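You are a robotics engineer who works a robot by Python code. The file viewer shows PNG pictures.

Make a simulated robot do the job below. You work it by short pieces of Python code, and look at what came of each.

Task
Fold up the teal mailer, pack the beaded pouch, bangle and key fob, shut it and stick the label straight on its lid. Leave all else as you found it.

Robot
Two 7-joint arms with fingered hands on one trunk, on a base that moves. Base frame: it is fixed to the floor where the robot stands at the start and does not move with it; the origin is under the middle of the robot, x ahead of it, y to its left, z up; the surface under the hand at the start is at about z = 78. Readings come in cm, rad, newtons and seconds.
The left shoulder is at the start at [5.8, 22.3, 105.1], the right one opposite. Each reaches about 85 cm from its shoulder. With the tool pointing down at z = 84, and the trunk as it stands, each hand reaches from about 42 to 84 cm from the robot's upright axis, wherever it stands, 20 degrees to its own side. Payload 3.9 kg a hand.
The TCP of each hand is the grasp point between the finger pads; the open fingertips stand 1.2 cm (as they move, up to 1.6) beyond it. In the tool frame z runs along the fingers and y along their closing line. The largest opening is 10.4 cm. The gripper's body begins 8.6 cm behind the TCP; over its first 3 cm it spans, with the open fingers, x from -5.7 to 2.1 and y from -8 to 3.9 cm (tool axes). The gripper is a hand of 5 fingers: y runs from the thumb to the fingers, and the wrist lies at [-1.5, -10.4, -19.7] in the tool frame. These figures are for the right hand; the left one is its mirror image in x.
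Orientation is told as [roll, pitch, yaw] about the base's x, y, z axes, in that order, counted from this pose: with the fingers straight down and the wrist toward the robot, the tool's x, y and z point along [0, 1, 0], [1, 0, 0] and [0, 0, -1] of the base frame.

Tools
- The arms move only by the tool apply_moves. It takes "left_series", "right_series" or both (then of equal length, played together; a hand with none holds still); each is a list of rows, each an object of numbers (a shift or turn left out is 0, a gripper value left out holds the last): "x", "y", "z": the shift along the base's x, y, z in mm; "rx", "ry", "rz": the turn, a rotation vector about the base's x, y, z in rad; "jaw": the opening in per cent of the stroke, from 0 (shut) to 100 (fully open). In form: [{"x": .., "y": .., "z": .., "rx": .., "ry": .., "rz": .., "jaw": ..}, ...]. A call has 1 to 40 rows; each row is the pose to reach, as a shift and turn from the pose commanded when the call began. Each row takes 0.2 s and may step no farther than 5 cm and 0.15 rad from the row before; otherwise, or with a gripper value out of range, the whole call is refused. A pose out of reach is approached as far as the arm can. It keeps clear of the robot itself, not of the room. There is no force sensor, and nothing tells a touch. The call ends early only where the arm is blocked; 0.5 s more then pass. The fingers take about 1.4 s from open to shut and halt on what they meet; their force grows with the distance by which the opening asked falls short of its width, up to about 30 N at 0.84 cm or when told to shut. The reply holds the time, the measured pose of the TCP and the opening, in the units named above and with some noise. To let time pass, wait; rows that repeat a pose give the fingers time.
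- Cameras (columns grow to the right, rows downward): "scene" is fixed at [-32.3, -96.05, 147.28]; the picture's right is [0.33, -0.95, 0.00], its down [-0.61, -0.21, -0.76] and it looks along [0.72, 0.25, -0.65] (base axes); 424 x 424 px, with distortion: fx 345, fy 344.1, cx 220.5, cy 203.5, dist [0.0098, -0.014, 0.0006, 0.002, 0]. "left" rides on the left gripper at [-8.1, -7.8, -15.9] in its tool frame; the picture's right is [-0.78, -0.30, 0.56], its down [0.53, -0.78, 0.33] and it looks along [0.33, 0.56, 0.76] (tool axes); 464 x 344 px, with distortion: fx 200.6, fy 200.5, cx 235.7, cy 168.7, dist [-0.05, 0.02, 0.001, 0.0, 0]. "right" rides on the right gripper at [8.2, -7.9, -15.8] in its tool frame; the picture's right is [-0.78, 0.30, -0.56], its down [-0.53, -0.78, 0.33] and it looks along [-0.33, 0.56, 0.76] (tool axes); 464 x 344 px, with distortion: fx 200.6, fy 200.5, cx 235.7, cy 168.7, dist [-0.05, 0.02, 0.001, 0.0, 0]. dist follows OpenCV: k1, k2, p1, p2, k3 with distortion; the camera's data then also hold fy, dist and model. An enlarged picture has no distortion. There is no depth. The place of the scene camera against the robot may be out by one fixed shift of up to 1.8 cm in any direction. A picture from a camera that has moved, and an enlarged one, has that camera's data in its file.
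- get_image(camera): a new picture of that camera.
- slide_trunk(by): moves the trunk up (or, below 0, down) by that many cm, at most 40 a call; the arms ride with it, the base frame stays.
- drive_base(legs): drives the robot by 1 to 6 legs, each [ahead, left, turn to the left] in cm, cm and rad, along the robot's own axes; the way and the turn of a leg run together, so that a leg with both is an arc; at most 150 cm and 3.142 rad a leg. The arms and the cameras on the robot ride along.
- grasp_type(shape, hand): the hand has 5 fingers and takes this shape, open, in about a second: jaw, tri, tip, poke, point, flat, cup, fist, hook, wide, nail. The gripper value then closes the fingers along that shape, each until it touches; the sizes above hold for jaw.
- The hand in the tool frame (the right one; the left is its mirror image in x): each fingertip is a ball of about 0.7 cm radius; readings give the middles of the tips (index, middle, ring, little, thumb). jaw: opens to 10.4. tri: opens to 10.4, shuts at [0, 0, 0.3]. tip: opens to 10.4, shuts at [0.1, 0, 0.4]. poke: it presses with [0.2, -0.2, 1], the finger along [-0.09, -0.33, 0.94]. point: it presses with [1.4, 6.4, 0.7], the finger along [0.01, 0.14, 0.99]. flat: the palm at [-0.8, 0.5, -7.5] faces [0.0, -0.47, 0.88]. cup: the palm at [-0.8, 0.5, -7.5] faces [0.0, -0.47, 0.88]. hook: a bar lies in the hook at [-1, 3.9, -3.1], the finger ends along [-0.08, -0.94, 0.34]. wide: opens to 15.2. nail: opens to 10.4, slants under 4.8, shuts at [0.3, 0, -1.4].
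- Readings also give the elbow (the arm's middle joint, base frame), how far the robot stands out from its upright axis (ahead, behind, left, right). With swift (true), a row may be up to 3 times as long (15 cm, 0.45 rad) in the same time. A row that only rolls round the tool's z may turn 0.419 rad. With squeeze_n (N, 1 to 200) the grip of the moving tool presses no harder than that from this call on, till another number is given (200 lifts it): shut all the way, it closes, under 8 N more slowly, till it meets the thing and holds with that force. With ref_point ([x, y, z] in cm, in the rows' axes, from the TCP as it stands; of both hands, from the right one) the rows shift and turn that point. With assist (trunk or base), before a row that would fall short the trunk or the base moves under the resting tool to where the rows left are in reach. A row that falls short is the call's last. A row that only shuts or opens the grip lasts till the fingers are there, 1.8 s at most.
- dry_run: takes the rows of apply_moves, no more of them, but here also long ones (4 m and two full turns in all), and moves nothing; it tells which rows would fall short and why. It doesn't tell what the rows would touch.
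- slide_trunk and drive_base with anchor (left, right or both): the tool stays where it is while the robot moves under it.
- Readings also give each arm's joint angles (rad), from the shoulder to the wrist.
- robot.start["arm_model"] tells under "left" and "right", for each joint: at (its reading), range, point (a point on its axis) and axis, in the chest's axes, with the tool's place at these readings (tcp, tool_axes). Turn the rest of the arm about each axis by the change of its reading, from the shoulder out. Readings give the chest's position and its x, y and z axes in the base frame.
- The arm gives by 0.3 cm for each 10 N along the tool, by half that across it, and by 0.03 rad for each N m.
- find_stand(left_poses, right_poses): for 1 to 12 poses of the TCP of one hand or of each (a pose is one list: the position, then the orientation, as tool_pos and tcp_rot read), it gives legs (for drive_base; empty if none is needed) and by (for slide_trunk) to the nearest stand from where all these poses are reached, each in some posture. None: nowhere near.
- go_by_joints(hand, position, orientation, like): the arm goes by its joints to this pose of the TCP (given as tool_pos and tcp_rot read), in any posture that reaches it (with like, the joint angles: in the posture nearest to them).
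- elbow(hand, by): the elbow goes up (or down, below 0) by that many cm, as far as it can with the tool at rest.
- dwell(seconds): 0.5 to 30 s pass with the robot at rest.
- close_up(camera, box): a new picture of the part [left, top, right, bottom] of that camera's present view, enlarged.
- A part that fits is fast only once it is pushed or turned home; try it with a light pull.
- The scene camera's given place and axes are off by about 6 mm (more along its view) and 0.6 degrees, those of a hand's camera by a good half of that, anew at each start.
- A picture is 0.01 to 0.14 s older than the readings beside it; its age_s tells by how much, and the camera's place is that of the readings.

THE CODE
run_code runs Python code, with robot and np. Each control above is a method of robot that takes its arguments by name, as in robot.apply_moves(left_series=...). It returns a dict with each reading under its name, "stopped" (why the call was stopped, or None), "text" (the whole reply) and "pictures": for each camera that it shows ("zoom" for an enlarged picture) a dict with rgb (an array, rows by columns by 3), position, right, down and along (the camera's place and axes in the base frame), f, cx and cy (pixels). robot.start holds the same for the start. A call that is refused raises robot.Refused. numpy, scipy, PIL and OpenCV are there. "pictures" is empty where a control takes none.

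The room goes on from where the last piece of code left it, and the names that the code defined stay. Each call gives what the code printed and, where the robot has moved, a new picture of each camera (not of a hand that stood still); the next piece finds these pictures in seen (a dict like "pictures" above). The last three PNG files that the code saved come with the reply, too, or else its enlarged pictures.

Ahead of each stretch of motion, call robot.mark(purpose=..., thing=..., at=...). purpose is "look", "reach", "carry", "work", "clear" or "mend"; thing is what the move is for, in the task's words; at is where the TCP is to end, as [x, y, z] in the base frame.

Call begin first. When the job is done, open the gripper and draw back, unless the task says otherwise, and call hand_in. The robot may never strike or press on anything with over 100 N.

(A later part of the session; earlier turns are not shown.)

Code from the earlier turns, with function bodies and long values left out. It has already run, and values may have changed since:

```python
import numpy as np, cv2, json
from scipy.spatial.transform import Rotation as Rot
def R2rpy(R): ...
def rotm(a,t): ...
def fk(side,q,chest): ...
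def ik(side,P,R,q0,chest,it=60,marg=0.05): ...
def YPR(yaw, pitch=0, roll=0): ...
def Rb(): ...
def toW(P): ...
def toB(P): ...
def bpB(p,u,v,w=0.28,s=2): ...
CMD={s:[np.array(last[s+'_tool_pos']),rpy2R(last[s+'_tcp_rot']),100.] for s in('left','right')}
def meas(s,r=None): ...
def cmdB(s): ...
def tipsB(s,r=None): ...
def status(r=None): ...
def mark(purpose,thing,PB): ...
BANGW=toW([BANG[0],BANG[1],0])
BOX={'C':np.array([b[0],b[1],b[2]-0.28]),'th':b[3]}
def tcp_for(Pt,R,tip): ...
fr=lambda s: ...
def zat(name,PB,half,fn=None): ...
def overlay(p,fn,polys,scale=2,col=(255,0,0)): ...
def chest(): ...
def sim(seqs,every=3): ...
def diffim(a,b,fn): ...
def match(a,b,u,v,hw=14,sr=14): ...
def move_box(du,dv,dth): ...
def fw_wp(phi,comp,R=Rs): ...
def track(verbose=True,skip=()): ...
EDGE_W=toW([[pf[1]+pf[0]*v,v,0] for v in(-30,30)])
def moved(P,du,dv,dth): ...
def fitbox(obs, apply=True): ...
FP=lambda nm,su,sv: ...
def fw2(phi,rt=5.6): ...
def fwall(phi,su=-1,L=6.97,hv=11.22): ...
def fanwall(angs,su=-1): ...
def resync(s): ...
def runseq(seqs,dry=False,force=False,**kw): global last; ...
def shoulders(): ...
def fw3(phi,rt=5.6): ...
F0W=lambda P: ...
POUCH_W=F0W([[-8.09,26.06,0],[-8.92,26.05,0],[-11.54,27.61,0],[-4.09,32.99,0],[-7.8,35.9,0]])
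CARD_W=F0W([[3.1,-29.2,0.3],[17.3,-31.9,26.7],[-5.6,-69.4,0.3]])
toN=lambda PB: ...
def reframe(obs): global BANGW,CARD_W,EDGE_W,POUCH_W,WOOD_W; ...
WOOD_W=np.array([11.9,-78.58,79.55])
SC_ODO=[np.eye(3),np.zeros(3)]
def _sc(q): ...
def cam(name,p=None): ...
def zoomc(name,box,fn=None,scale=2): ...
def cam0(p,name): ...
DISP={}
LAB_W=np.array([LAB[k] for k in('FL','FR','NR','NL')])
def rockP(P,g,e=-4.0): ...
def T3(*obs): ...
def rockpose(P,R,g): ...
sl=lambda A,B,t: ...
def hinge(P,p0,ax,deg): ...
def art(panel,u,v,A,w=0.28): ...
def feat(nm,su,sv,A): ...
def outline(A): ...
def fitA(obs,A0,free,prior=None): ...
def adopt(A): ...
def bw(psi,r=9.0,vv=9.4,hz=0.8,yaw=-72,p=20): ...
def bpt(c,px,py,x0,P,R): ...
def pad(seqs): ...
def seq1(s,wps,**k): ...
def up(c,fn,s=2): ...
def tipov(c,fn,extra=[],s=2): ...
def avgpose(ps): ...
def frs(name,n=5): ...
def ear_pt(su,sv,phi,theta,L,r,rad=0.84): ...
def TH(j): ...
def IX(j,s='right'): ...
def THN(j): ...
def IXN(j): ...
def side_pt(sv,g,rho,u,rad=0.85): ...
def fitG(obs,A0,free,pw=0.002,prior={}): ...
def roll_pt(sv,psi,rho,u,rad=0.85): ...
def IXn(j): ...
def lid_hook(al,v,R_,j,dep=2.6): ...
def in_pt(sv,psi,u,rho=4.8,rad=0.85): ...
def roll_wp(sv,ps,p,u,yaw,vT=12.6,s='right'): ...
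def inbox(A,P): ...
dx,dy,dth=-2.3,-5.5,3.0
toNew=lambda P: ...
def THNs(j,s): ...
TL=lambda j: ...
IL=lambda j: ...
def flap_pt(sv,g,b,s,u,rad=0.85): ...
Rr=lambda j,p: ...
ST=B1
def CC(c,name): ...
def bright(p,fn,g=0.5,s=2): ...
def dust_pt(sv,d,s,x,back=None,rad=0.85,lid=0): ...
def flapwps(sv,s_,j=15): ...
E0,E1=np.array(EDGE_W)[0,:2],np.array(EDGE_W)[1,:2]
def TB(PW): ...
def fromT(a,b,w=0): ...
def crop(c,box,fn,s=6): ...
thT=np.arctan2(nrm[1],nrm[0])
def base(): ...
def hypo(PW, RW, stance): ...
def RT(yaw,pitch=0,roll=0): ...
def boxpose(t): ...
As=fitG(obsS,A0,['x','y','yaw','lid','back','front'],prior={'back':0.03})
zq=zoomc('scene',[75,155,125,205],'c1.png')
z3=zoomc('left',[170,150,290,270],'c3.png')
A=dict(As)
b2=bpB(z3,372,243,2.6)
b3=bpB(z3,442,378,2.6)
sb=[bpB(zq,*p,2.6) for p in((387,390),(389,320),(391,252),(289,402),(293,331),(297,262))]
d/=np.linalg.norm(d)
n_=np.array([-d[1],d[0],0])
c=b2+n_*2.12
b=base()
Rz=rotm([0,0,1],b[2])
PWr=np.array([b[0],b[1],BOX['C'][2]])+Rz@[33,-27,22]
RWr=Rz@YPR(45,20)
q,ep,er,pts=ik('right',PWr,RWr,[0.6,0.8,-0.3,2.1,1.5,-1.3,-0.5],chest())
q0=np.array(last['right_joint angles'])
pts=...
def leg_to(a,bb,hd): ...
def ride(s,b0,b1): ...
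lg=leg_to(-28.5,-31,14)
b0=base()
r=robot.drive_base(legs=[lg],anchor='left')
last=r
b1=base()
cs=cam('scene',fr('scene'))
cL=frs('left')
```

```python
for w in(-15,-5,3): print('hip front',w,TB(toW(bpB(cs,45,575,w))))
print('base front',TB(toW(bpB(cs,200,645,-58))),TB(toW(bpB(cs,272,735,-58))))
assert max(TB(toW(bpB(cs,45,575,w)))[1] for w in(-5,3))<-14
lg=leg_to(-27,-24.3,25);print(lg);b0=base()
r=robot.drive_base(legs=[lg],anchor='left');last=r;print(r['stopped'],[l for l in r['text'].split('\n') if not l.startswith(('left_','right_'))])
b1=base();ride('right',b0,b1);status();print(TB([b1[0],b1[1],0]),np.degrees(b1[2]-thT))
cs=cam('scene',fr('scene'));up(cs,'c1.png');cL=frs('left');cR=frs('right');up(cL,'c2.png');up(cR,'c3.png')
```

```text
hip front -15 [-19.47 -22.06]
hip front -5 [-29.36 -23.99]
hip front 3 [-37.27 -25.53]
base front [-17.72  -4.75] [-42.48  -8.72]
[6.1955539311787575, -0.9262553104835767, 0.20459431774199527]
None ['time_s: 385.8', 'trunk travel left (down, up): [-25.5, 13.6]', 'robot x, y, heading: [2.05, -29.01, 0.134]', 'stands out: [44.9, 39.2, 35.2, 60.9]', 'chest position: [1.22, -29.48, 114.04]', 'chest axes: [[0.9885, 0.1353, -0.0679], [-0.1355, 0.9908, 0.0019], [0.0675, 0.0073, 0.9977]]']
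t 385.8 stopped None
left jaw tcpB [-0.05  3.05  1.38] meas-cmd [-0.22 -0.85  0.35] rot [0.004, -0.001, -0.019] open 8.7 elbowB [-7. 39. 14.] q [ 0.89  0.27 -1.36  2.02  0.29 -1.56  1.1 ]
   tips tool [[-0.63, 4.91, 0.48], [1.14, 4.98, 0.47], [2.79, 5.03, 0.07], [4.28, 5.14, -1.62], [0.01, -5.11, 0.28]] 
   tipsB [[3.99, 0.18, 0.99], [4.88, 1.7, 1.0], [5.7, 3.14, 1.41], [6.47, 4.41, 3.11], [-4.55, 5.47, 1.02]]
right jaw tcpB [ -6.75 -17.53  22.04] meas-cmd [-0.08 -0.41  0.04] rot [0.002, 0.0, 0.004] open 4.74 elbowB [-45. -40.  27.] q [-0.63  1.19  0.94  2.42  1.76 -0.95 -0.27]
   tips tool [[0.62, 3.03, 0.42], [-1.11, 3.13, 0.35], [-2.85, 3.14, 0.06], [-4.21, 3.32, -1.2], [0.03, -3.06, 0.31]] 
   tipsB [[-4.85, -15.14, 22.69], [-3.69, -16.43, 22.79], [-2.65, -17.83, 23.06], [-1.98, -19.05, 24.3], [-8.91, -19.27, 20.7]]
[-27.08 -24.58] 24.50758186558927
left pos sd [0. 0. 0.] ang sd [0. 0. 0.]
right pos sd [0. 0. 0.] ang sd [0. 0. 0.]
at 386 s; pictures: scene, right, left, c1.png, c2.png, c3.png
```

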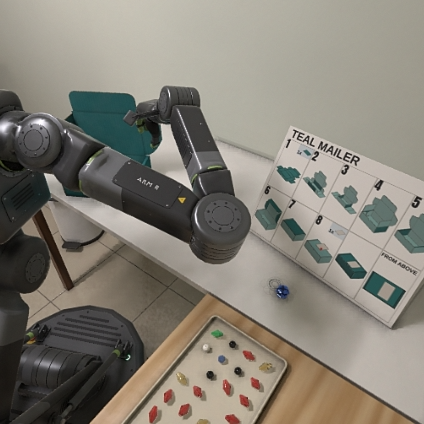

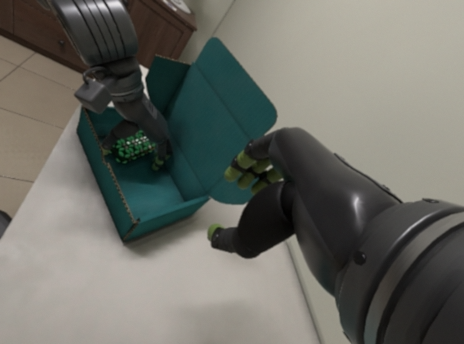

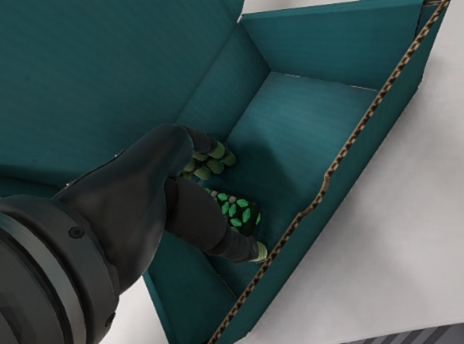

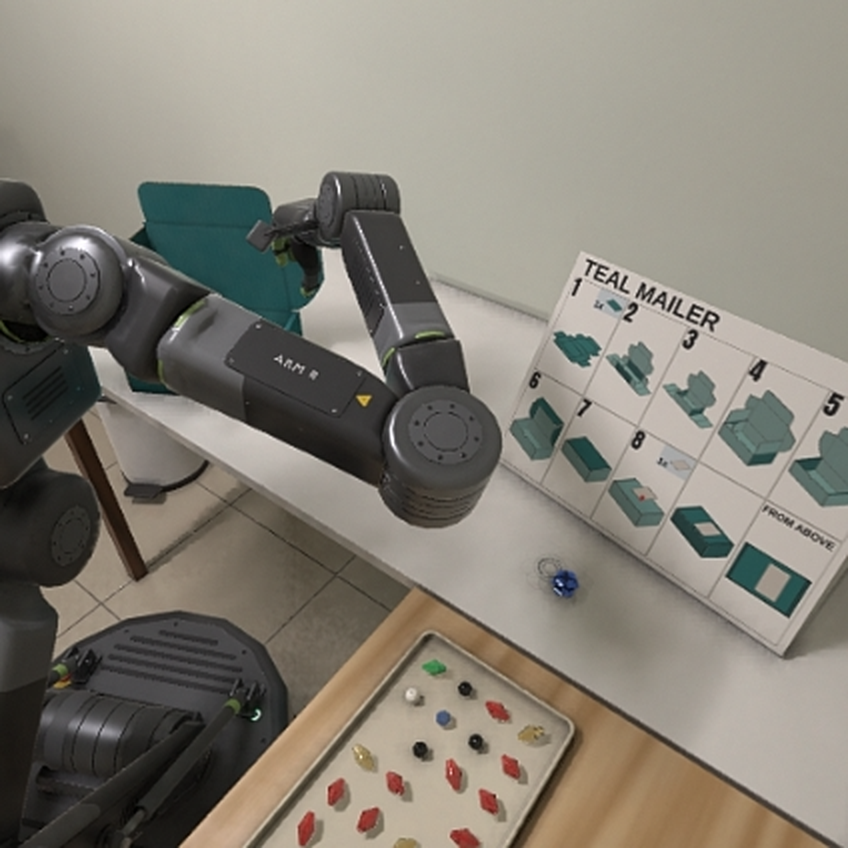

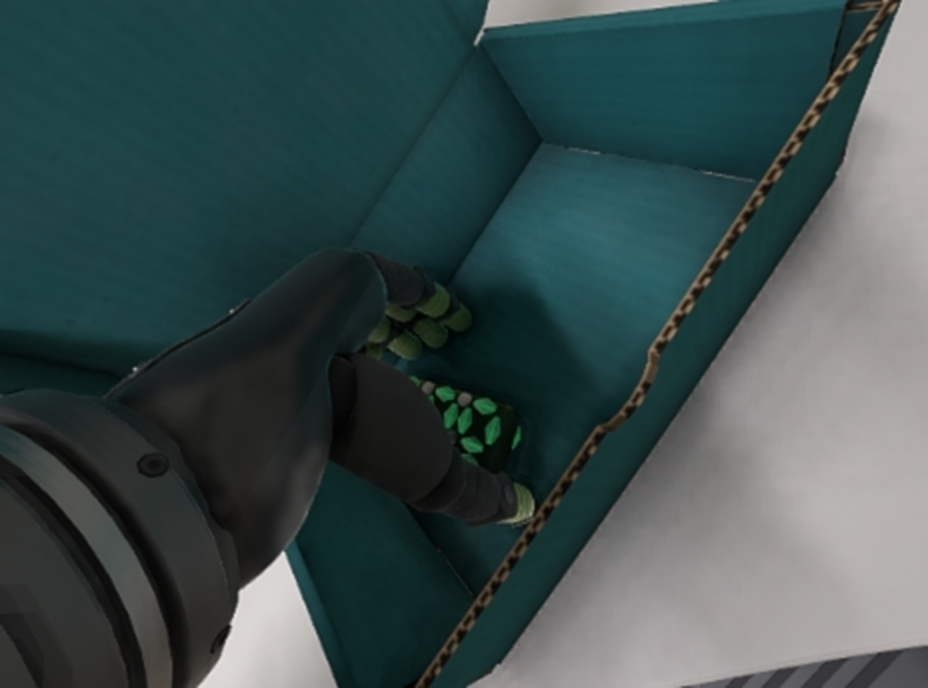

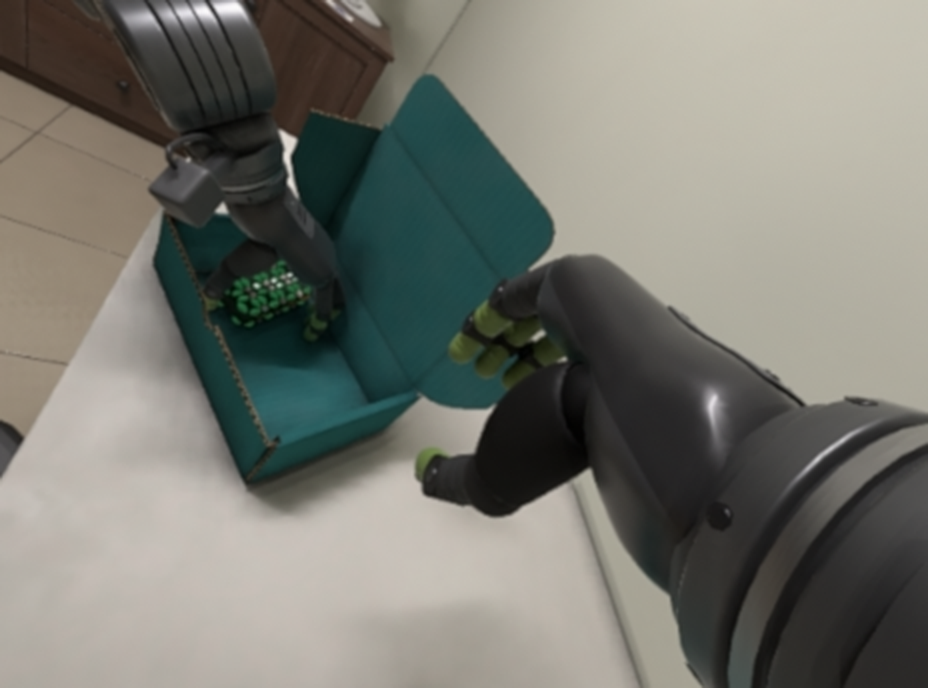

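```python
def shift_world(p_old,p_new,dth):
    global EDGE_W,POUCH_W,CARD_W,BANGW,WOOD_W,LAB_W,DISP,E0,E1,thT
    Rz=rotm([0,0,1],dth);f=lambda X:(np.array(X,float)-p_old)@Rz.T+p_new
    EDGE_W,POUCH_W,CARD_W,BANGW,WOOD_W,LAB_W=[f(x) for x in(EDGE_W,POUCH_W,CARD_W,BANGW,WOOD_W,LAB_W)];DISP={k:f(v) for k,v in DISP.items()}
    BOX['C']=f(BOX['C']);BOX['th']=BOX['th']+dth;thT+=dth
    SC_ODO[0]=Rz@SC_ODO[0];SC_ODO[1]=f(SC_ODO[1])
BANGW=fromT(-73.6,51.4)
def avgmeas(s,n=4):
    rs=[robot.get_image(camera=s) for _ in range(n)];M=[meas(s,r) for r in rs]
    return np.mean([m[0] for m in M],0),Rot.from_matrix([m[1] for m in M]).mean().as_matrix()
Pm,Rm=avgmeas('left');print(toB(Pm),Rot.from_matrix(Rm@CMD['left'][1].T).as_rotvec())
dth=Rot.from_matrix(Rm@CMD['left'][1].T).as_rotvec()[2]+0.002
po=toW([0.0,4.0,0]);pn=np.r_[Pm[:2],po[2]]
cmdl=cmdB('left')
shift_world(po,pn,dth)
CMD['left']=[toW(cmdl[0]),Rb()@cmdl[1],cmdl[2]]
Pm,Rm=avgmeas('right');CMD['right']=[Pm,Rm,CMD['right'][2]]
lines=[[toB(fromT(a,0)) for a in(-90,-60,-30,0,25)],[toB(fromT(a,59.3)) for a in(-90,-60,-30,0,25)]]
overlay(cR,'c3.png',outline(ST)+lines);overlay(cL,'c2.png',outline(ST)+lines);status()
```

```text
Traceback (most recent call last):
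  File "code184", line 11, in <module>
    Pm,Rm=avgmeas('left');print(toB(Pm),Rot.from_matrix(Rm@CMD['left'][1].T).as_rotvec())
          ~~~~~~~^^^^^^^^
  File "code184", line 9, in avgmeas
    rs=[robot.get_image(camera=s) for _ in range(n)];M=[meas(s,r) for r in rs]
                                                        ~~~~^^^^^
  File "code19", line 20, in meas
    r=r or last; return np.array(r[s+'_tool_pos']),rpy2R(r[s+'_tcp_rot'])
                                 ~^^^^^^^^^^^^^^^
KeyError: 'left_tool_pos'
at 386 s; pictures: none, as the robot has not moved
```

```python
Pm,Rm=meas('left');print(toB(Pm),Rot.from_matrix(Rm@CMD['left'][1].T).as_rotvec())
dth=Rot.from_matrix(Rm@CMD['left'][1].T).as_rotvec()[2]+0.002
po=toW([0.0,4.0,0]);pn=np.r_[Pm[:2],po[2]]
cmdl=cmdB('left')
shift_world(po,pn,dth)
CMD['left']=[toW(cmdl[0]),Rb()@cmdl[1],cmdl[2]]
Pm,Rm=meas('right');CMD['right']=[Pm,Rm,CMD['right'][2]]
lines=[[toB(fromT(a,0)) for a in(-90,-60,-30,0,25)],[toB(fromT(a,59.3)) for a in(-90,-60,-30,0,25)]]
overlay(cR,'c3.png',outline(ST)+lines);overlay(cL,'c2.png',outline(ST)+lines);status()
```

```text
[-0.05  3.05  1.38] [ 0.   -0.   -0.02]
t 385.8 stopped None
left jaw tcpB [0.   4.   1.38] meas-cmd [-0.17  0.1   0.35] rot [0.004, -0.001, -0.002] open 8.7 elbowB [-8. 40. 14.] q [ 0.89  0.27 -1.36  2.02  0.29 -1.56  1.1 ]
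   tips tool [[-0.63, 4.91, 0.48], [1.14, 4.98, 0.47], [2.79, 5.03, 0.07], [4.28, 5.14, -1.62], [0.01, -5.11, 0.28]] 
   tipsB [[4.09, 1.19, 0.99], [4.96, 2.73, 1.0], [5.75, 4.18, 1.41], [6.5, 5.46, 3.11], [-4.53, 6.34, 1.02]]
right jaw tcpB [ -6.36 -16.69  22.04] meas-cmd [0. 0. 0.] rot [0.0, 0.0, 0.0] open 4.74 elbowB [-44. -40.  27.] q [-0.63  1.19  0.94  2.42  1.76 -0.95 -0.27]
   tips tool [[0.62, 3.03, 0.42], [-1.11, 3.13, 0.35], [-2.85, 3.14, 0.06], [-4.21, 3.32, -1.2], [0.03, -3.06, 0.31]] 
   tipsB [[-4.49, -14.27, 22.69], [-3.31, -15.54, 22.79], [-2.25, -16.92, 23.06], [-1.56, -18.13, 24.3], [-8.48, -18.47, 20.7]]
at 386 s; pictures: c3.png, c2.png
```

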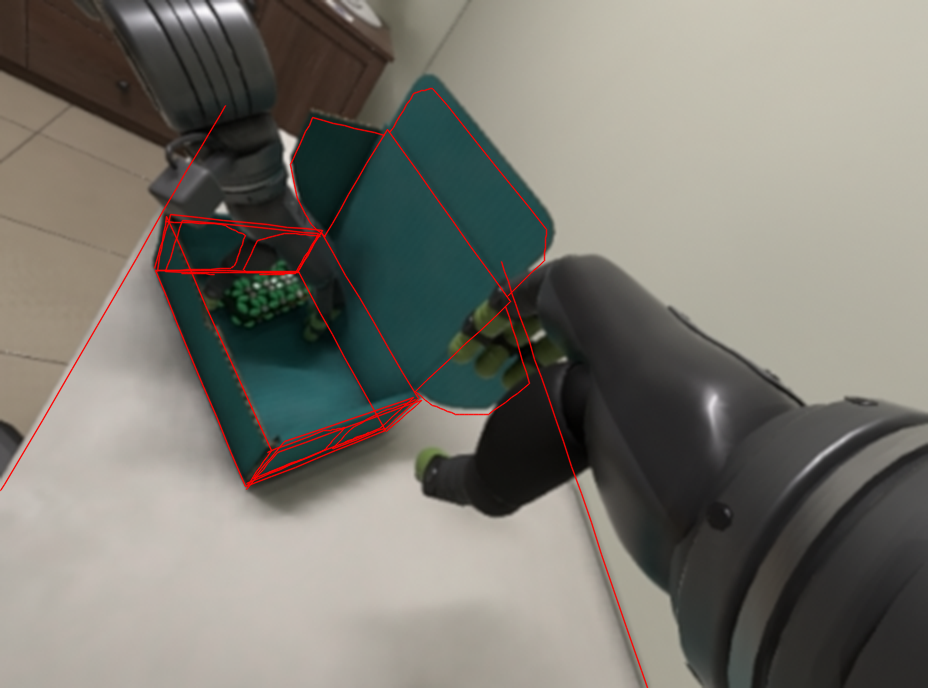

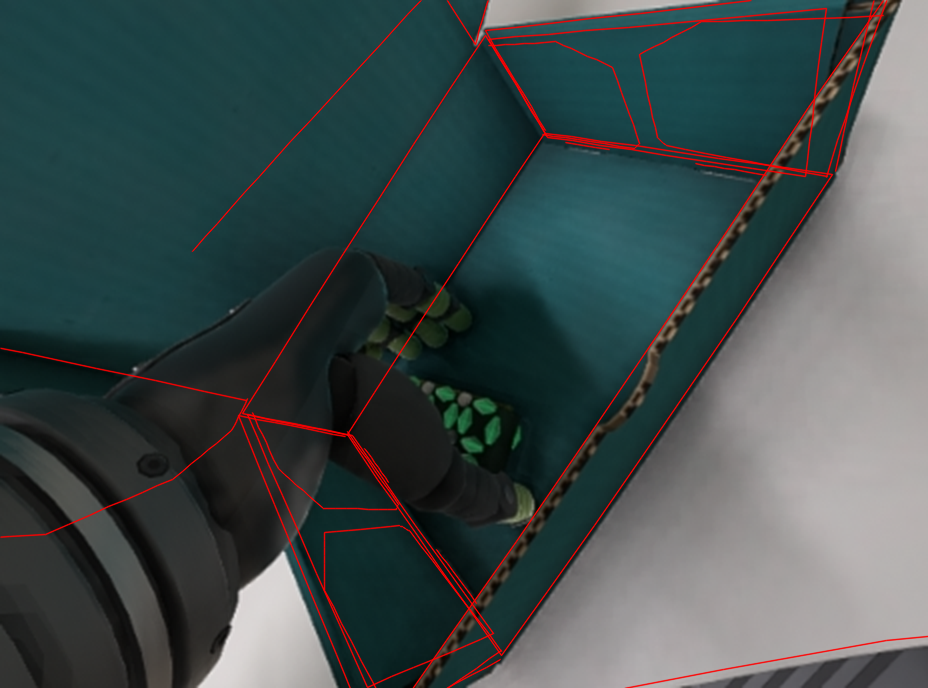

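```python
def card_pts():
    BL,TL,BR=np.array(CARD_W);return np.array([BL+(TL-BL)*s+(BR-BL)*t for s in np.linspace(0,1,30) for t in np.linspace(0,1,42)])
def clear(s,seq,o):
    C=toB(card_pts());out=[]
    for (P,R,j),(q,pts,e) in zip(seq,o[s]):
        segs=np.concatenate([np.linspace(pts[1],pts[3],12),np.linspace(pts[3],pts[5],14),np.linspace(pts[5],P+R@[0,-3,-9],6)])
        d=np.linalg.norm(segs[:,None]-C[None],axis=2).min()
        camp=P+R@[8.2 if s=='right' else -8.1,-7.9,-15.8]
        out.append([d,np.linalg.norm(C-camp,axis=1).min(),np.linalg.norm(C-P,axis=1).min(),pts[3][2],59.3-TB(toW(camp))[1],59.3-TB(toW(pts[5]))[1]])
    out=np.array(out);print('min: arm axis-card, cam-card, tcp-card, elbow w, cam-wall, wrist-wall',out.min(0).round(1),'at rows',out.argmin(0),'max err',round(max(e for _,_,e in o[s]),2));return out
def simq(seqs):
    import io,contextlib
    with contextlib.redirect_stdout(io.StringIO()): return sim(seqs)
W=[]
for d,b,ld,yaw,pit,rol,sp in((-6,90,1,90,38,13,0.9),(14,93,3,90,38,12,0.6),(45,93,3,90,38,5,0.7),(70,91.5,2,86,38,0,0.8),(95,89,2,76,38,0,0.8),(122,88,2,52,38,0,0.7)):
    R_=YPR(yaw,pit,rol);p=dust_pt(-1,d,4.9,4.25,b,lid=ld);print(p.round(1));W.append((tcp_for(p,R_,IX(15,'right')),R_,15,sp))
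Ra=YPR(72,30,6);Rb_=YPR(90,37,13)
around=[(tcp_for([1.0,-20.0,15],Ra,IX(28)),Ra,28,2.6),(tcp_for([9.2,-19.0,12],Rb_,IX(15)),Rb_,15,2.2)]
Rq=seq1('right',around+W);o=sim({'right':Rq},4);c=clear('right',Rq,o);runseq({'right':Rq},dry=True)
for P,R,j_ in Rq[:18]: print(P.round(1),round(j_),'index',(P+R@IX(j_)).round(1),'little',(P+R@[-4.3,1+0.047*j_,-1.2]).round(1))
```

```text
[  8.6 -14.5  12.2]
[  6.4 -14.7  12.1]
[  4.2 -14.   11.9]
[  3.2 -12.7  11.9]
[  3.1 -10.9  12.1]
[ 3.6 -8.9 12.1]
right 0 tcp [ -5.7 -17.6  21. ] elbow [-44. -40.  27.] wrist [-17. -31.  36.] q [-0.6  1.2  0.9  2.3  1.9 -0.9 -0.4] err 0.0
right 4 tcp [  0.3 -22.1  14.5] elbow [-32. -42.  37.] wrist [ -4. -40.  27.] q [-1.1  1.7  0.9  1.7  2.9 -1.1 -1.6] err 0.3
right 8 tcp [  9.3 -20.8  11.4] elbow [-24. -40.  40.] wrist [  5. -37.  30.] q [-1.1  2.   0.9  1.5  2.9 -1.2 -1.6] err 6.7
right 12 tcp [  9.4 -16.9  11.4] elbow [-23. -39.  40.] wrist [  5. -34.  30.] q [-1.1  2.   0.9  1.5  2.9 -1.1 -1.6] err 7.1
right 16 tcp [  7.9 -16.1  11.4] elbow [-24. -40.  40.] wrist [  4. -33.  29.] q [-1.1  2.   0.9  1.6  2.9 -1.1 -1.6] err 6.7
right 20 tcp [  5.1 -15.7  11.2] elbow [-26. -40.  39.] wrist [  2. -34.  28.] q [-1.1  1.9  0.9  1.7  2.9 -1.1 -1.7] err 5.6
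right 24 tcp [  3.5 -13.1  11.4] elbow [-29. -41.  38.] wrist [ -2. -32.  27.] q [-1.1  1.8  0.9  1.9  2.9 -0.8 -1.7] err 4.3
right 28 tcp [  3.2 -10.6  11.5] elbow [-33. -42.  36.] wrist [ -8. -27.  25.] q [-1.1  1.7  0.8  2.1  2.9 -0.3 -1.6] err 2.9
right 29 tcp [  3.2 -10.4  11.5] elbow [-33. -42.  36.] wrist [ -9. -27.  25.] q [-1.1  1.7  0.8  2.2  2.9 -0.2 -1.6] err 2.8
min: arm axis-card, cam-card, tcp-card, elbow w, cam-wall, wrist-wall [12.3 16.1 28.5 26.7 24.4 22.7] at rows [4 6 3 0 9 9] max err 7.31
DRY 30 every row is in reach
[ -5.7 -17.6  21. ] 43 index [ -4.1 -15.2  21.7] little [ -1.  -19.1  23.1]
[ -4.4 -19.3  19. ] 40 index [ -3.1 -16.9  19.8] little [  0.4 -20.4  21. ]
[ -2.9 -20.7  17.2] 36 index [ -2.  -18.3  18. ] little [  1.9 -21.5  19.2]
[ -1.4 -21.6  15.7] 33 index [ -0.8 -19.3  16.5] little [  3.4 -22.1  17.6]
[  0.3 -22.1  14.5] 29 index [  0.5 -19.9  15.3] little [  5.  -22.2  16.3]
[  2.3 -22.   13.5] 26 index [  2.3 -20.   14.3] little [  7.  -22.   15.1]
[  4.9 -21.8  12.6] 23 index [  4.8 -19.9  13.4] little [  9.6 -21.5  14. ]
[  7.5 -21.3  11.9] 20 index [  7.2 -19.6  12.6] little [ 12.2 -20.9  13.1]
[  9.3 -20.8  11.4] 17 index [  8.9 -19.2  12.1] little [ 13.9 -20.2  12.5]
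[  9.6 -20.2  11.3] 15 index [  9.2 -18.8  12. ] little [ 14.3 -19.5  12.3]
[  9.6 -19.2  11.3] 15 index [  9.2 -17.8  12. ] little [ 14.2 -18.6  12.3]
[  9.5 -18.   11.3] 15 index [  9.1 -16.6  12.1] little [ 14.1 -17.4  12.3]
[  9.4 -16.9  11.4] 15 index [  8.9 -15.5  12.1] little [ 14.  -16.3  12.4]
[  9.2 -16.1  11.4] 15 index [  8.8 -14.7  12.2] little [ 13.9 -15.5  12.4]
[  9.  -15.9  11.4] 15 index [  8.6 -14.5  12.2] little [ 13.6 -15.3  12.4]
[  8.5 -16.   11.4] 15 index [  8.1 -14.6  12.1] little [ 13.2 -15.4  12.4]
[  7.9 -16.1  11.4] 15 index [  7.4 -14.7  12.1] little [ 12.5 -15.5  12.4]
[  7.2 -16.1  11.4] 15 index [  6.7 -14.7  12.1] little [ 11.8 -15.5  12.4]
at 386 s; pictures: scene
```

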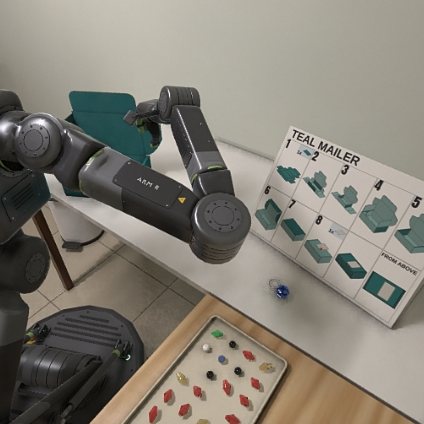

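```python
mark('reach','right dust flap of the teal mailer',Rq[14][0])
r=robot.elbow(hand='right',by=-13);last=r;print(r['stopped'],r['text'][:150]);status()
o=sim({'right':Rq},4);c=clear('right',Rq,o)
```

```text
None time_s: 387.5
left_tool_pos: [40.22, -30.19, 79.45]
left_tcp_rot: [0.004, -0.017, -0.26]
left_opening: 8.33
left_shape: jaw
left_fingertips: [[-0.63, 
t 387.5 stopped None
left jaw tcpB [0.04 4.01 1.36] meas-cmd [-0.13  0.11  0.33] rot [0.004, -0.001, -0.002] open 8.33 elbowB [-8. 40. 14.] q [ 0.89  0.27 -1.36  2.02  0.29 -1.56  1.1 ]
   tips tool [[-0.63, 4.91, 0.48], [1.14, 4.98, 0.47], [2.79, 5.03, 0.07], [4.28, 5.14, -1.62], [0.03, -5.09, 0.4]] 
   tipsB [[4.13, 1.2, 0.97], [5.0, 2.75, 0.98], [5.79, 4.19, 1.39], [6.54, 5.47, 3.09], [-4.46, 6.36, 0.88]]
right jaw tcpB [ -6.33 -16.69  22.02] meas-cmd [ 0.03  0.   -0.02] rot [0.0, 0.0, 0.0] open 4.74 elbowB [-36. -33.  13.] q [ 0.06  0.79  0.61  2.42  1.58 -1.52 -0.21]
   tips tool [[0.62, 3.03, 0.42], [-1.15, 3.13, 0.24], [-2.85, 3.14, 0.06], [-4.21, 3.32, -1.2], [0.03, -3.06, 0.31]] 
   tipsB [[-4.46, -14.27, 22.67], [-3.29, -15.59, 22.87], [-2.22, -16.92, 23.04], [-1.53, -18.12, 24.28], [-8.45, -18.46, 20.68]]
right 0 tcp [ -5.7 -17.6  21. ] elbow [-36. -33.  13.] wrist [-17. -31.  36.] q [ 0.   0.8  0.6  2.3  1.6 -1.5 -0.3] err 0.0
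right 4 tcp [  0.3 -22.1  14.5] elbow [-30. -33.  14.] wrist [ -4. -41.  26.] q [ 0.3  0.8  0.3  1.6  1.9 -1.7 -1. ] err 0.0
right 8 tcp [  9.3 -20.8  11.4] elbow [-16. -29.  19.] wrist [ 12. -41.  21.] q [ 0.9  0.6 -0.1  0.8  1.8 -2.  -1.3] err 0.0
right 12 tcp [  9.4 -16.9  11.4] elbow [-16. -28.  18.] wrist [ 13. -37.  20.] q [ 0.9  0.6 -0.2  0.9  1.9 -1.9 -1.3] err 0.0
right 16 tcp [  7.9 -16.1  11.4] elbow [-18. -28.  16.] wrist [ 11. -36.  20.] q [ 0.8  0.6 -0.2  1.   1.9 -1.9 -1.2] err 0.0
right 20 tcp [  5.1 -15.7  11.2] elbow [-21. -29.  14.] wrist [  8. -36.  20.] q [ 0.6  0.6 -0.1  1.3  2.  -1.8 -1.3] err 0.0
right 24 tcp [  3.5 -13.1  11.4] elbow [-27. -29.  11.] wrist [  2. -33.  21.] q [ 0.4  0.6  0.   1.6  1.9 -1.6 -1.2] err 0.0
right 28 tcp [  3.2 -10.6  11.5] elbow [-35. -28.   9.] wrist [ -7. -28.  21.] q [ 0.1  0.6  0.2  2.   1.7 -1.2 -0.9] err 0.0
right 29 tcp [  3.2 -10.4  11.5] elbow [-36. -27.   8.] wrist [ -8. -27.  21.] q [ 0.   0.6  0.2  2.   1.6 -1.1 -0.9] err 0.0
min: arm axis-card, cam-card, tcp-card, elbow w, cam-wall, wrist-wall [12.  16.1 28.5  8.3 24.4 13.8] at rows [ 5  6  3 29  9  9] max err 0.0
at 387 s; pictures: scene, left
```

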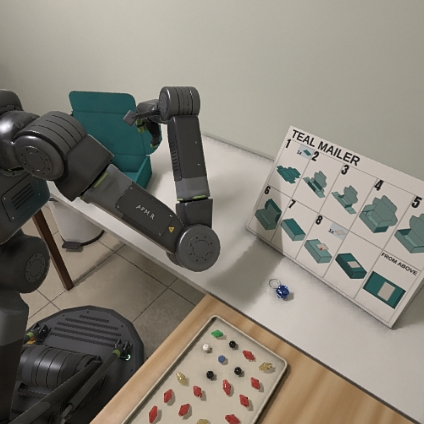

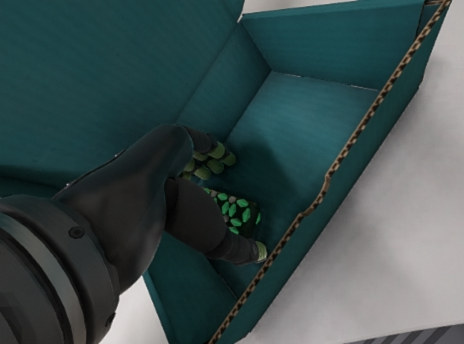

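```python
W=[]
for d,b,ld,yaw,pit,rol,sp in((-6,90,1,83,38,13,0.9),(14,93,3,83,38,12,0.6),(45,93,3,84,38,6,0.7),(70,91.5,2,83,37,0,0.8),(95,89,2,76,34,0,0.8),(119,88,2,55,31,0,0.7)):
    R_=YPR(yaw,pit,rol);p=dust_pt(-1,d,4.9,4.25,b,lid=ld);W.append((tcp_for(p,R_,IX(15,'right')),R_,15,sp))
Ra=YPR(68,30,6);Rb_=YPR(82,37,13)
around=[(tcp_for([0.5,-20.3,15],Ra,IX(28)),Ra,28,2.6),(tcp_for([9.0,-19.2,12],Rb_,IX(15)),Rb_,15,2.2)]
Rq=seq1('right',around+W[:3]);o=sim({'right':Rq},4);c=clear('right',Rq,o)
assert max(e for _,_,e in o['right'])<0.2
Pl,Rl_,jl=cmdB('left')
L=[(Pl+np.array([0,0,-0.58*min(1,(i+1)/4)]),Rl_,jl) for i in range(len(Rq))]
mark('work','right dust flap of the teal mailer (crease it)',Rq[-1][0])
r=runseq({'left':L,'right':Rq});status()
cR=frs('right');cL=frs('left');up(cR,'c1.png');up(cL,'c2.png')
```

```text
right 0 tcp [ -5.8 -17.7  21. ] elbow [-37. -33.  13.] wrist [-17. -31.  36.] q [ 0.   0.8  0.6  2.3  1.6 -1.5 -0.3] err 0.0
right 4 tcp [ -0.1 -22.4  14.4] elbow [-31. -33.  13.] wrist [ -5. -41.  26.] q [ 0.3  0.8  0.3  1.7  1.9 -1.7 -1. ] err 0.0
right 8 tcp [  8.7 -21.1  11.4] elbow [-19. -30.  16.] wrist [  9. -41.  21.] q [ 0.7  0.6 -0.   1.   1.8 -1.9 -1.2] err 0.0
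right 12 tcp [  9.1 -17.4  11.4] elbow [-18. -28.  15.] wrist [ 10. -38.  20.] q [ 0.7  0.6 -0.1  1.1  1.8 -1.8 -1.2] err 0.0
right 16 tcp [  8.2 -16.1  11.4] elbow [-19. -28.  14.] wrist [  9. -37.  20.] q [ 0.7  0.6 -0.   1.2  1.9 -1.8 -1.2] err 0.0
right 20 tcp [  5.5 -15.9  11.3] elbow [-22. -29.  13.] wrist [  6. -36.  20.] q [ 0.6  0.6  0.   1.3  1.9 -1.8 -1.2] err 0.0
right 22 tcp [  4.5 -15.5  11.2] elbow [-23. -29.  12.] wrist [  5. -36.  20.] q [ 0.5  0.6  0.   1.4  1.9 -1.8 -1.2] err 0.0
min: arm axis-card, cam-card, tcp-card, elbow w, cam-wall, wrist-wall [11.5 16.5 28.  12.3 27.  16.2] at rows [ 5  6  4 22  9  9] max err 0.0
t 392.5 stopped None
left jaw tcpB [0.01 4.04 1.37] meas-cmd [-0.16  0.14  0.92] rot [0.005, 0.0, -0.008] open 8.65 elbowB [-8. 40. 14.] q [ 0.89  0.27 -1.36  2.02  0.29 -1.55  1.1 ]
   tips tool [[-0.63, 4.91, 0.48], [1.13, 5.05, 0.26], [2.79, 5.03, 0.07], [4.23, 5.0, -1.49], [0.07, -5.09, 0.3]] 
   tipsB [[4.08, 1.21, 0.97], [5.01, 2.7, 1.19], [5.76, 4.19, 1.39], [6.38, 5.48, 2.96], [-4.47, 6.46, 1.0]]
right jaw tcpB [  4.63 -15.52  11.22] meas-cmd [ 0.09 -0.06  0.05] rot [0.001, -0.001, -0.006] open 1.7 elbowB [-24. -30.  13.] q [ 0.52  0.66 -0.05  1.4   1.98 -1.7  -1.2 ]
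   tips tool [[0.6, 1.41, 0.33], [-1.12, 1.45, 0.46], [-2.69, 1.44, -0.03], [-4.2, 1.69, -1.21], [0.01, -1.49, 0.26]] 
   tipsB [[4.25, -14.15, 11.89], [5.95, -14.23, 11.64], [7.51, -14.71, 11.85], [9.05, -15.42, 12.77], [4.4, -16.51, 10.11]]
right pos sd [0. 0. 0.] ang sd [0. 0. 0.]
left pos sd [0. 0. 0.] ang sd [0. 0. 0.]
at 392 s; pictures: scene, right, left, c1.png, c2.png
```

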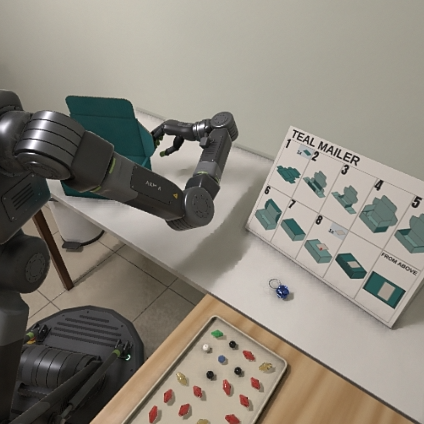

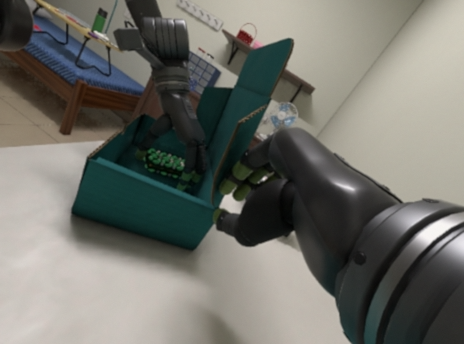

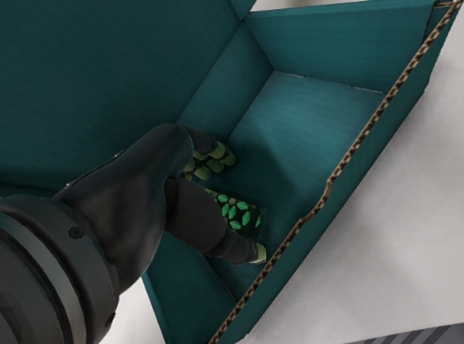

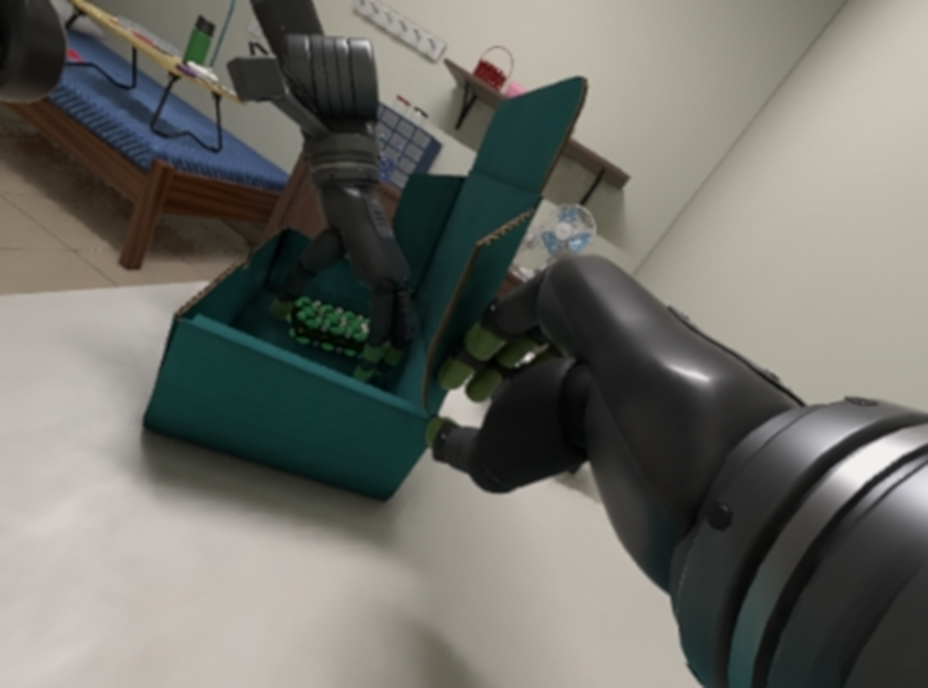

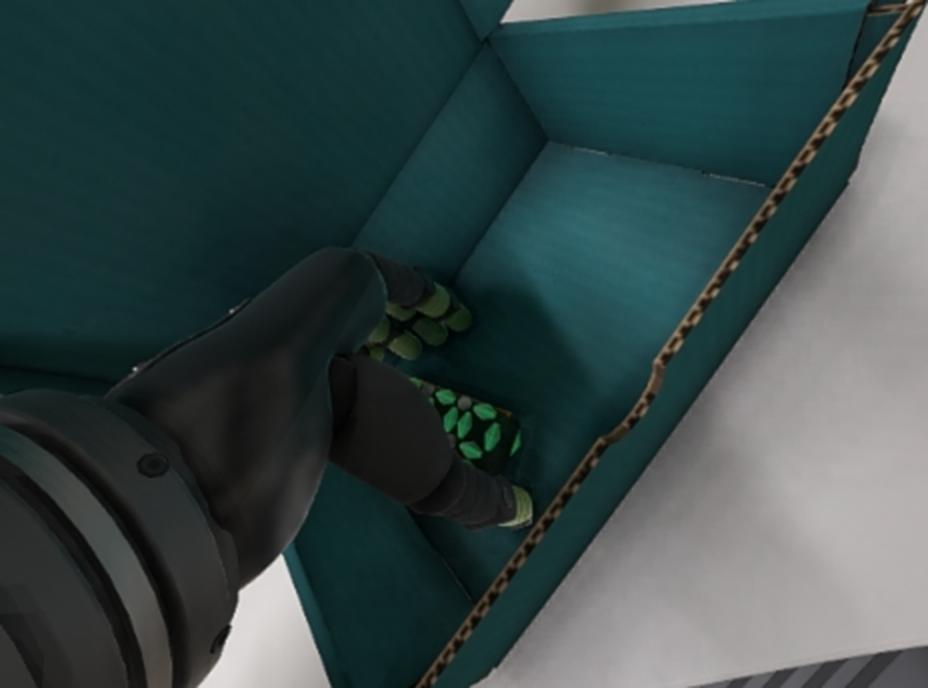

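```python
obsR=[(cR,'dust',25.95,-16.53,.14,477,243),(cR,'lid',28.78,-10.43,.14,541,197),(cR,'outer',7.48,-11.7,0,386,500),(cR,'outer',-7.48,-11.7,0,144,425),(cR,'front',-14.41,-11.22,.14,177,316),(cR,'dust',25.95,16.53,.14,411,174),(cR,'front',-14.41,11.22,.14,288,228)]
A0=dict(ST);A0.update(dR=35,back=93,lid=3)
Ar=fitG(obsR,A0,['x','y','yaw','lid','dR'])
assert Ar['dR']>22 and Ar['lid']<12
dW=np.array([Ar['x'],0,0])*0.5
Rq=seq1('right',[(P+dW,R,j,s) for P,R,j,s in W[3:]]);o=sim({'right':Rq},4);c=clear('right',Rq,o)
assert max(e for _,_,e in o['right'])<0.2 and c[:,3].min()>8.5
r=runseq({'right':Rq});status()
cR=frs('right');cL=frs('left');up(cR,'c1.png');up(cL,'c2.png')
```

```text
{'x': -0.02, 'y': 0.61, 'yaw': -2.39, 'lid': 5.2, 'dR': 34.27} res [0.12 0.16 0.2  0.11 0.15 0.1  0.15]
right 0 tcp [  4.3 -15.2  11.2] elbow [-25. -30.  13.] wrist [  4. -36.  20.] q [ 0.5  0.7 -0.   1.4  2.  -1.7 -1.2] err 0.0
right 4 tcp [  3.4 -12.5  11.5] elbow [-28. -30.  12.] wrist [  0. -32.  22.] q [ 0.4  0.7  0.   1.7  1.9 -1.5 -1.1] err 0.0
right 8 tcp [  3.2 -10.6  11.7] elbow [-34. -30.  10.] wrist [ -7. -27.  23.] q [ 0.1  0.7  0.1  2.   1.6 -1.2 -0.8] err 0.0
min: arm axis-card, cam-card, tcp-card, elbow w, cam-wall, wrist-wall [15.9 20.1 36.  10.5 34.6 23.9] at rows [0 0 0 8 0 0] max err 0.0
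t 394.8 stopped None
left jaw tcpB [0.21 4.16 1.28] meas-cmd [0.04 0.26 0.83] rot [0.006, 0.002, -0.003] open 8.65 elbowB [-8. 40. 14.] q [ 0.89  0.27 -1.36  2.02  0.3  -1.56  1.1 ]
   tips tool [[-0.6, 4.74, 0.49], [1.08, 4.88, 0.51], [2.79, 5.03, 0.07], [4.26, 4.97, -1.58], [0.03, -4.87, 0.34]] 
   tipsB [[4.15, 1.45, 0.85], [5.05, 2.88, 0.84], [5.96, 4.33, 1.29], [6.56, 5.67, 2.95], [-4.1, 6.42, 0.88]]
right jaw tcpB [  3.3  -10.88  11.63] meas-cmd [ 0.13 -0.24 -0.06] rot [0.006, -0.006, -0.0] open 1.64 elbowB [-34. -30.  10.] q [ 0.12  0.68  0.1   2.04  1.58 -1.15 -0.77]
   tips tool [[0.62, 1.53, 0.43], [-1.12, 1.39, 0.4], [-2.69, 1.44, -0.03], [-4.2, 1.69, -1.21], [0.01, -1.49, 0.26]] 
   tipsB [[3.67, -9.27, 12.06], [5.02, -10.38, 12.02], [6.2, -11.43, 12.42], [7.2, -12.62, 13.56], [2.64, -11.8, 10.64]]
right pos sd [0. 0. 0.] ang sd [0. 0. 0.]
left pos sd [0. 0. 0.] ang sd [0. 0. 0.]
at 395 s; pictures: scene, right, c1.png, c2.png
```

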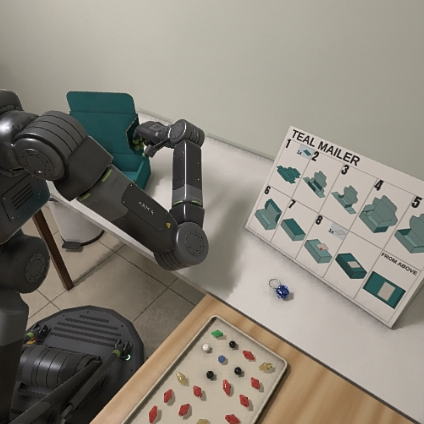

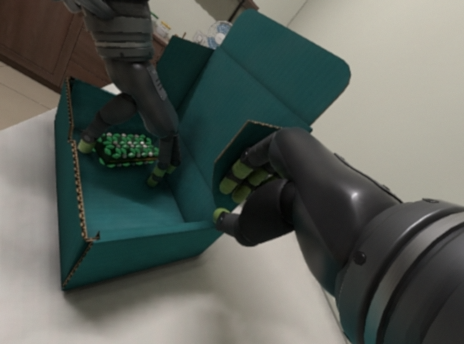

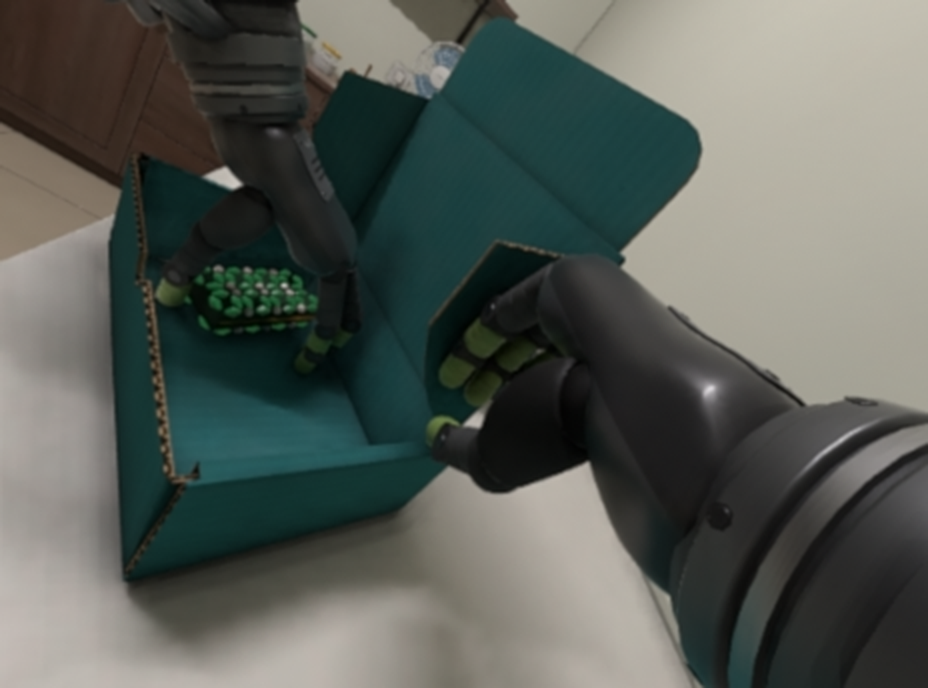

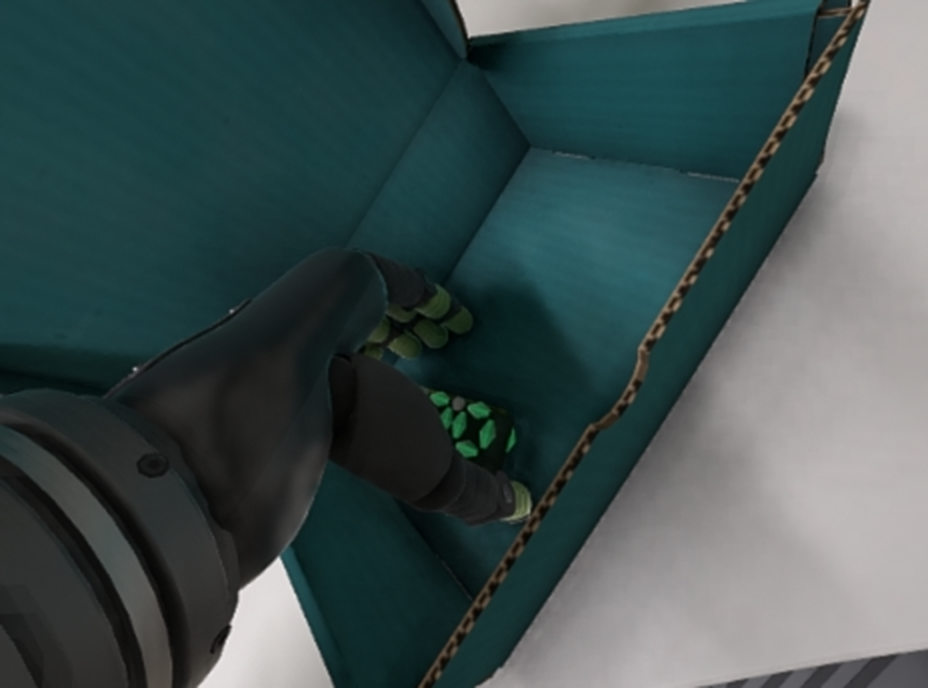

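```python
obsR=[(cR,'dust',25.95,-16.53,.14,498,241),(cR,'dust',20.72,-16.55,.14,430,325),(cR,'lid',28.78,-10.43,.14,624,261),(cR,'outer',7.48,-11.7,0,403,509),(cR,'outer',-7.48,-11.7,0,126,581),(cR,'front',-14.41,-11.22,.14,171,481),(cR,'dust',25.95,16.53,.14,349,70),(cR,'front',-14.41,11.22,.14,136,156),(cR,'lid',28.78,10.43,.14,436,92)]
A0=dict(ST);A0.update(dR=110,back=89,lid=3)
Ar=fitG(obsR,A0,['x','y','yaw','lid','dR','dL'])
def TP(a,b,w): return toB(fromT(a,b,w))
def RB(yaw,pitch=0,roll=0): return Rb().T@RT(yaw,pitch,roll)
print('shoulder',TB(toW(shoulders()['right'])),'hand',TB(CMD['right'][0]))
wps=[(np.array([1,-17,13]),YPR(52,26),20,1.6),(TP(-43,24,15),RB(25,18),30,3.0),(TP(-53,37,13),RB(-35,18),38,3.0),(TP(-62,45.5,9),RB(-66,20),42,2.2),(TP(-70.4,50.2,4),RB(-70,19),42,1.5),(TP(-70.4,50.2,1.5),RB(-70,19),42,1)]
Rq=seq1('right',wps);o=simq({'right':Rq});c=clear('right',Rq,o)
for i in range(0,len(Rq),2):
    q,pts,e=o['right'][i];print(i,'tcp',TB(toW(Rq[i][0])).round(0),round(Rq[i][0][2]),'elbow',TB(toW(pts[3])).round(0),round(pts[3][2]),'wrist',TB(toW(pts[5])).round(0),round(pts[5][2]),q.round(1),c[i].round(1))
runseq({'right':Rq},dry=True)
```

```text
{'x': 0.55, 'y': 0.88, 'yaw': 1.76, 'lid': 3.81, 'dR': 115.31, 'dL': 51.62} res [0.11 0.03 0.09 0.1  0.08 0.15 0.36 0.2  0.29]
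shoulder [-45.87 -12.53] hand [-27.42  21.92]
min: arm axis-card, cam-card, tcp-card, elbow w, cam-wall, wrist-wall [11.7 22.8 15.3 10.9  5.7 16.1] at rows [35 32 23  0 35 35] max err 0.03
0 tcp [-28.  22.] 12 elbow [-64.  -0.] 11 wrist [-47.  22.] 24 [ 0.1  0.7  0.1  2.   1.6 -1.2 -0.8] [21.3 31.  38.8 10.9 46.7 37.4]
2 tcp [-31.  23.] 12 elbow [-65.  -1.] 12 wrist [-50.  22.] 25 [ 0.1  0.8  0.2  2.   1.6 -1.2 -0.8] [20.3 29.2 35.7 12.1 46.3 37.2]
4 tcp [-34.  23.] 13 elbow [-67.  -1.] 13 wrist [-52.  22.] 26 [ 0.   0.8  0.3  2.   1.7 -1.2 -0.7] [19.6 28.1 33.  13.2 46.2 37.3]
6 tcp [-36.  23.] 14 elbow [-68.  -4.] 13 wrist [-53.  18.] 27 [-0.1  0.8  0.4  2.2  1.5 -1.1 -0.5] [21.6 30.3 30.8 13.5 48.5 41. ]
8 tcp [-39.  23.] 14 elbow [-69.  -6.] 13 wrist [-54.  15.] 29 [-0.2  0.8  0.5  2.3  1.3 -1.1 -0.2] [24.4 32.8 28.9 13.3 50.3 44.6]
10 tcp [-40.  23.] 15 elbow [-69.  -8.] 13 wrist [-53.  12.] 30 [-0.2  0.7  0.6  2.4  1.  -1.2  0. ] [26.1 34.8 27.1 12.9 51.1 47.4]
12 tcp [-42.  24.] 15 elbow [-68.  -7.] 12 wrist [-52.  10.] 30 [-0.2  0.7  0.5  2.5  0.8 -1.3  0.3] [26.  35.9 25.1 12.3 50.4 49. ]
14 tcp [-45.  25.] 15 elbow [-67.  -6.] 12 wrist [-50.  10.] 30 [-0.2  0.7  0.5  2.5  0.6 -1.4  0.5] [24.8 35.6 22.8 11.7 48.1 49.1]
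16 tcp [-47.  28.] 15 elbow [-66.  -4.] 11 wrist [-49.  12.] 30 [-0.   0.7  0.4  2.4  0.3 -1.5  0.6] [23.  34.3 20.5 11.2 43.9 47.2]
18 tcp [-49.  31.] 14 elbow [-64.  -1.] 11 wrist [-47.  15.] 30 [ 0.1  0.7  0.2  2.3  0.1 -1.6  0.7] [21.  32.4 18.4 10.9 38.4 43.9]
20 tcp [-51.  35.] 13 elbow [-62.   2.] 11 wrist [-46.  20.] 29 [ 0.2  0.7  0.1  2.2 -0.  -1.7  0.8] [19.1 30.4 16.7 11.  32.2 39.6]
22 tcp [-54.  38.] 13 elbow [-60.   4.] 11 wrist [-45.  24.] 28 [ 0.3  0.7  0.1  2.  -0.2 -1.8  0.9] [17.3 28.4 15.6 11.4 26.3 35.1]
24 tcp [-57.  41.] 12 elbow [-59.   6.] 12 wrist [-46.  29.] 27 [ 0.4  0.6  0.   1.8 -0.3 -1.8  1. ] [15.8 26.3 15.3 12.  20.6 30.3]
26 tcp [-60.  44.] 10 elbow [-57.   8.] 13 wrist [-47.  34.] 25 [ 0.5  0.6  0.   1.6 -0.4 -1.7  1.1] [15.2 25.  16.2 13.1 15.1 25.3]
28 tcp [-63.  46.] 9 elbow [-56.  10.] 14 wrist [-48.  38.] 24 [ 0.6  0.6 -0.   1.3 -0.4 -1.7  1.2] [15.2 24.3 17.4 14.3 11.1 21.4]
30 tcp [-66.  48.] 7 elbow [-56.  11.] 15 wrist [-51.  40.] 22 [ 0.7  0.6  0.   1.2 -0.4 -1.6  1.2] [14.8 23.2 18.9 15.3  9.  19.4]
32 tcp [-68.  49.] 6 elbow [-56.  12.] 16 wrist [-54.  42.] 21 [ 0.7  0.7  0.   1.  -0.4 -1.5  1.3] [12.8 22.8 20.8 16.5  7.2 17.6]
34 tcp [-70.  50.] 5 elbow [-56.  13.] 17 wrist [-55.  43.] 20 [ 0.8  0.7 -0.   0.9 -0.4 -1.4  1.3] [11.8 23.  22.5 17.5  6.  16.4]
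36 tcp [-70.  50.] 3 elbow [-56.  13.] 17 wrist [-56.  43.] 18 [ 0.8  0.7 -0.   0.8 -0.4 -1.4  1.3] [11.8 23.7 23.4 17.5  5.7 16.1]
38 tcp [-70.  50.] 2 elbow [-55.  13.] 17 wrist [-56.  43.] 17 [ 0.8  0.6 -0.   0.8 -0.5 -1.3  1.4] [11.8 24.3 24.2 17.3  5.7 16.1]
DRY 39 every row is in reach
at 395 s; pictures: scene
```

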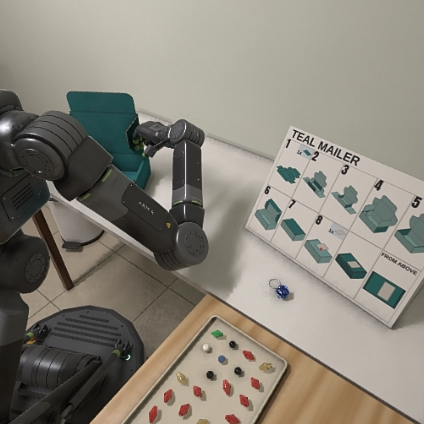

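```python
z2=zoomc('right',[80,110,180,185]);bright(z2,'c2.png',0.6)
z3=zoomc('left',[170,150,290,270]);bright(z3,'c3.png',0.6)
obsL=[(cL,'base',7.28,-10.7,.28,531,147),(cL,'front',-14.41,-1.13,.14,645,349),(cL,'front',-14.41,1.13,.14,595,428),(cL,'base',-7.55,-11.3,0,818,172),(cL,'front',-14.41,-11.22,.14,862,6)]
Al=fitG(obsL,Ar,['x','y','yaw'])
```

```text
{'x': 0.26, 'y': 0.56, 'yaw': 1.38} res [0.06 0.01 0.05 0.37 0.13]
at 395 s; pictures: c2.png, c3.png
```

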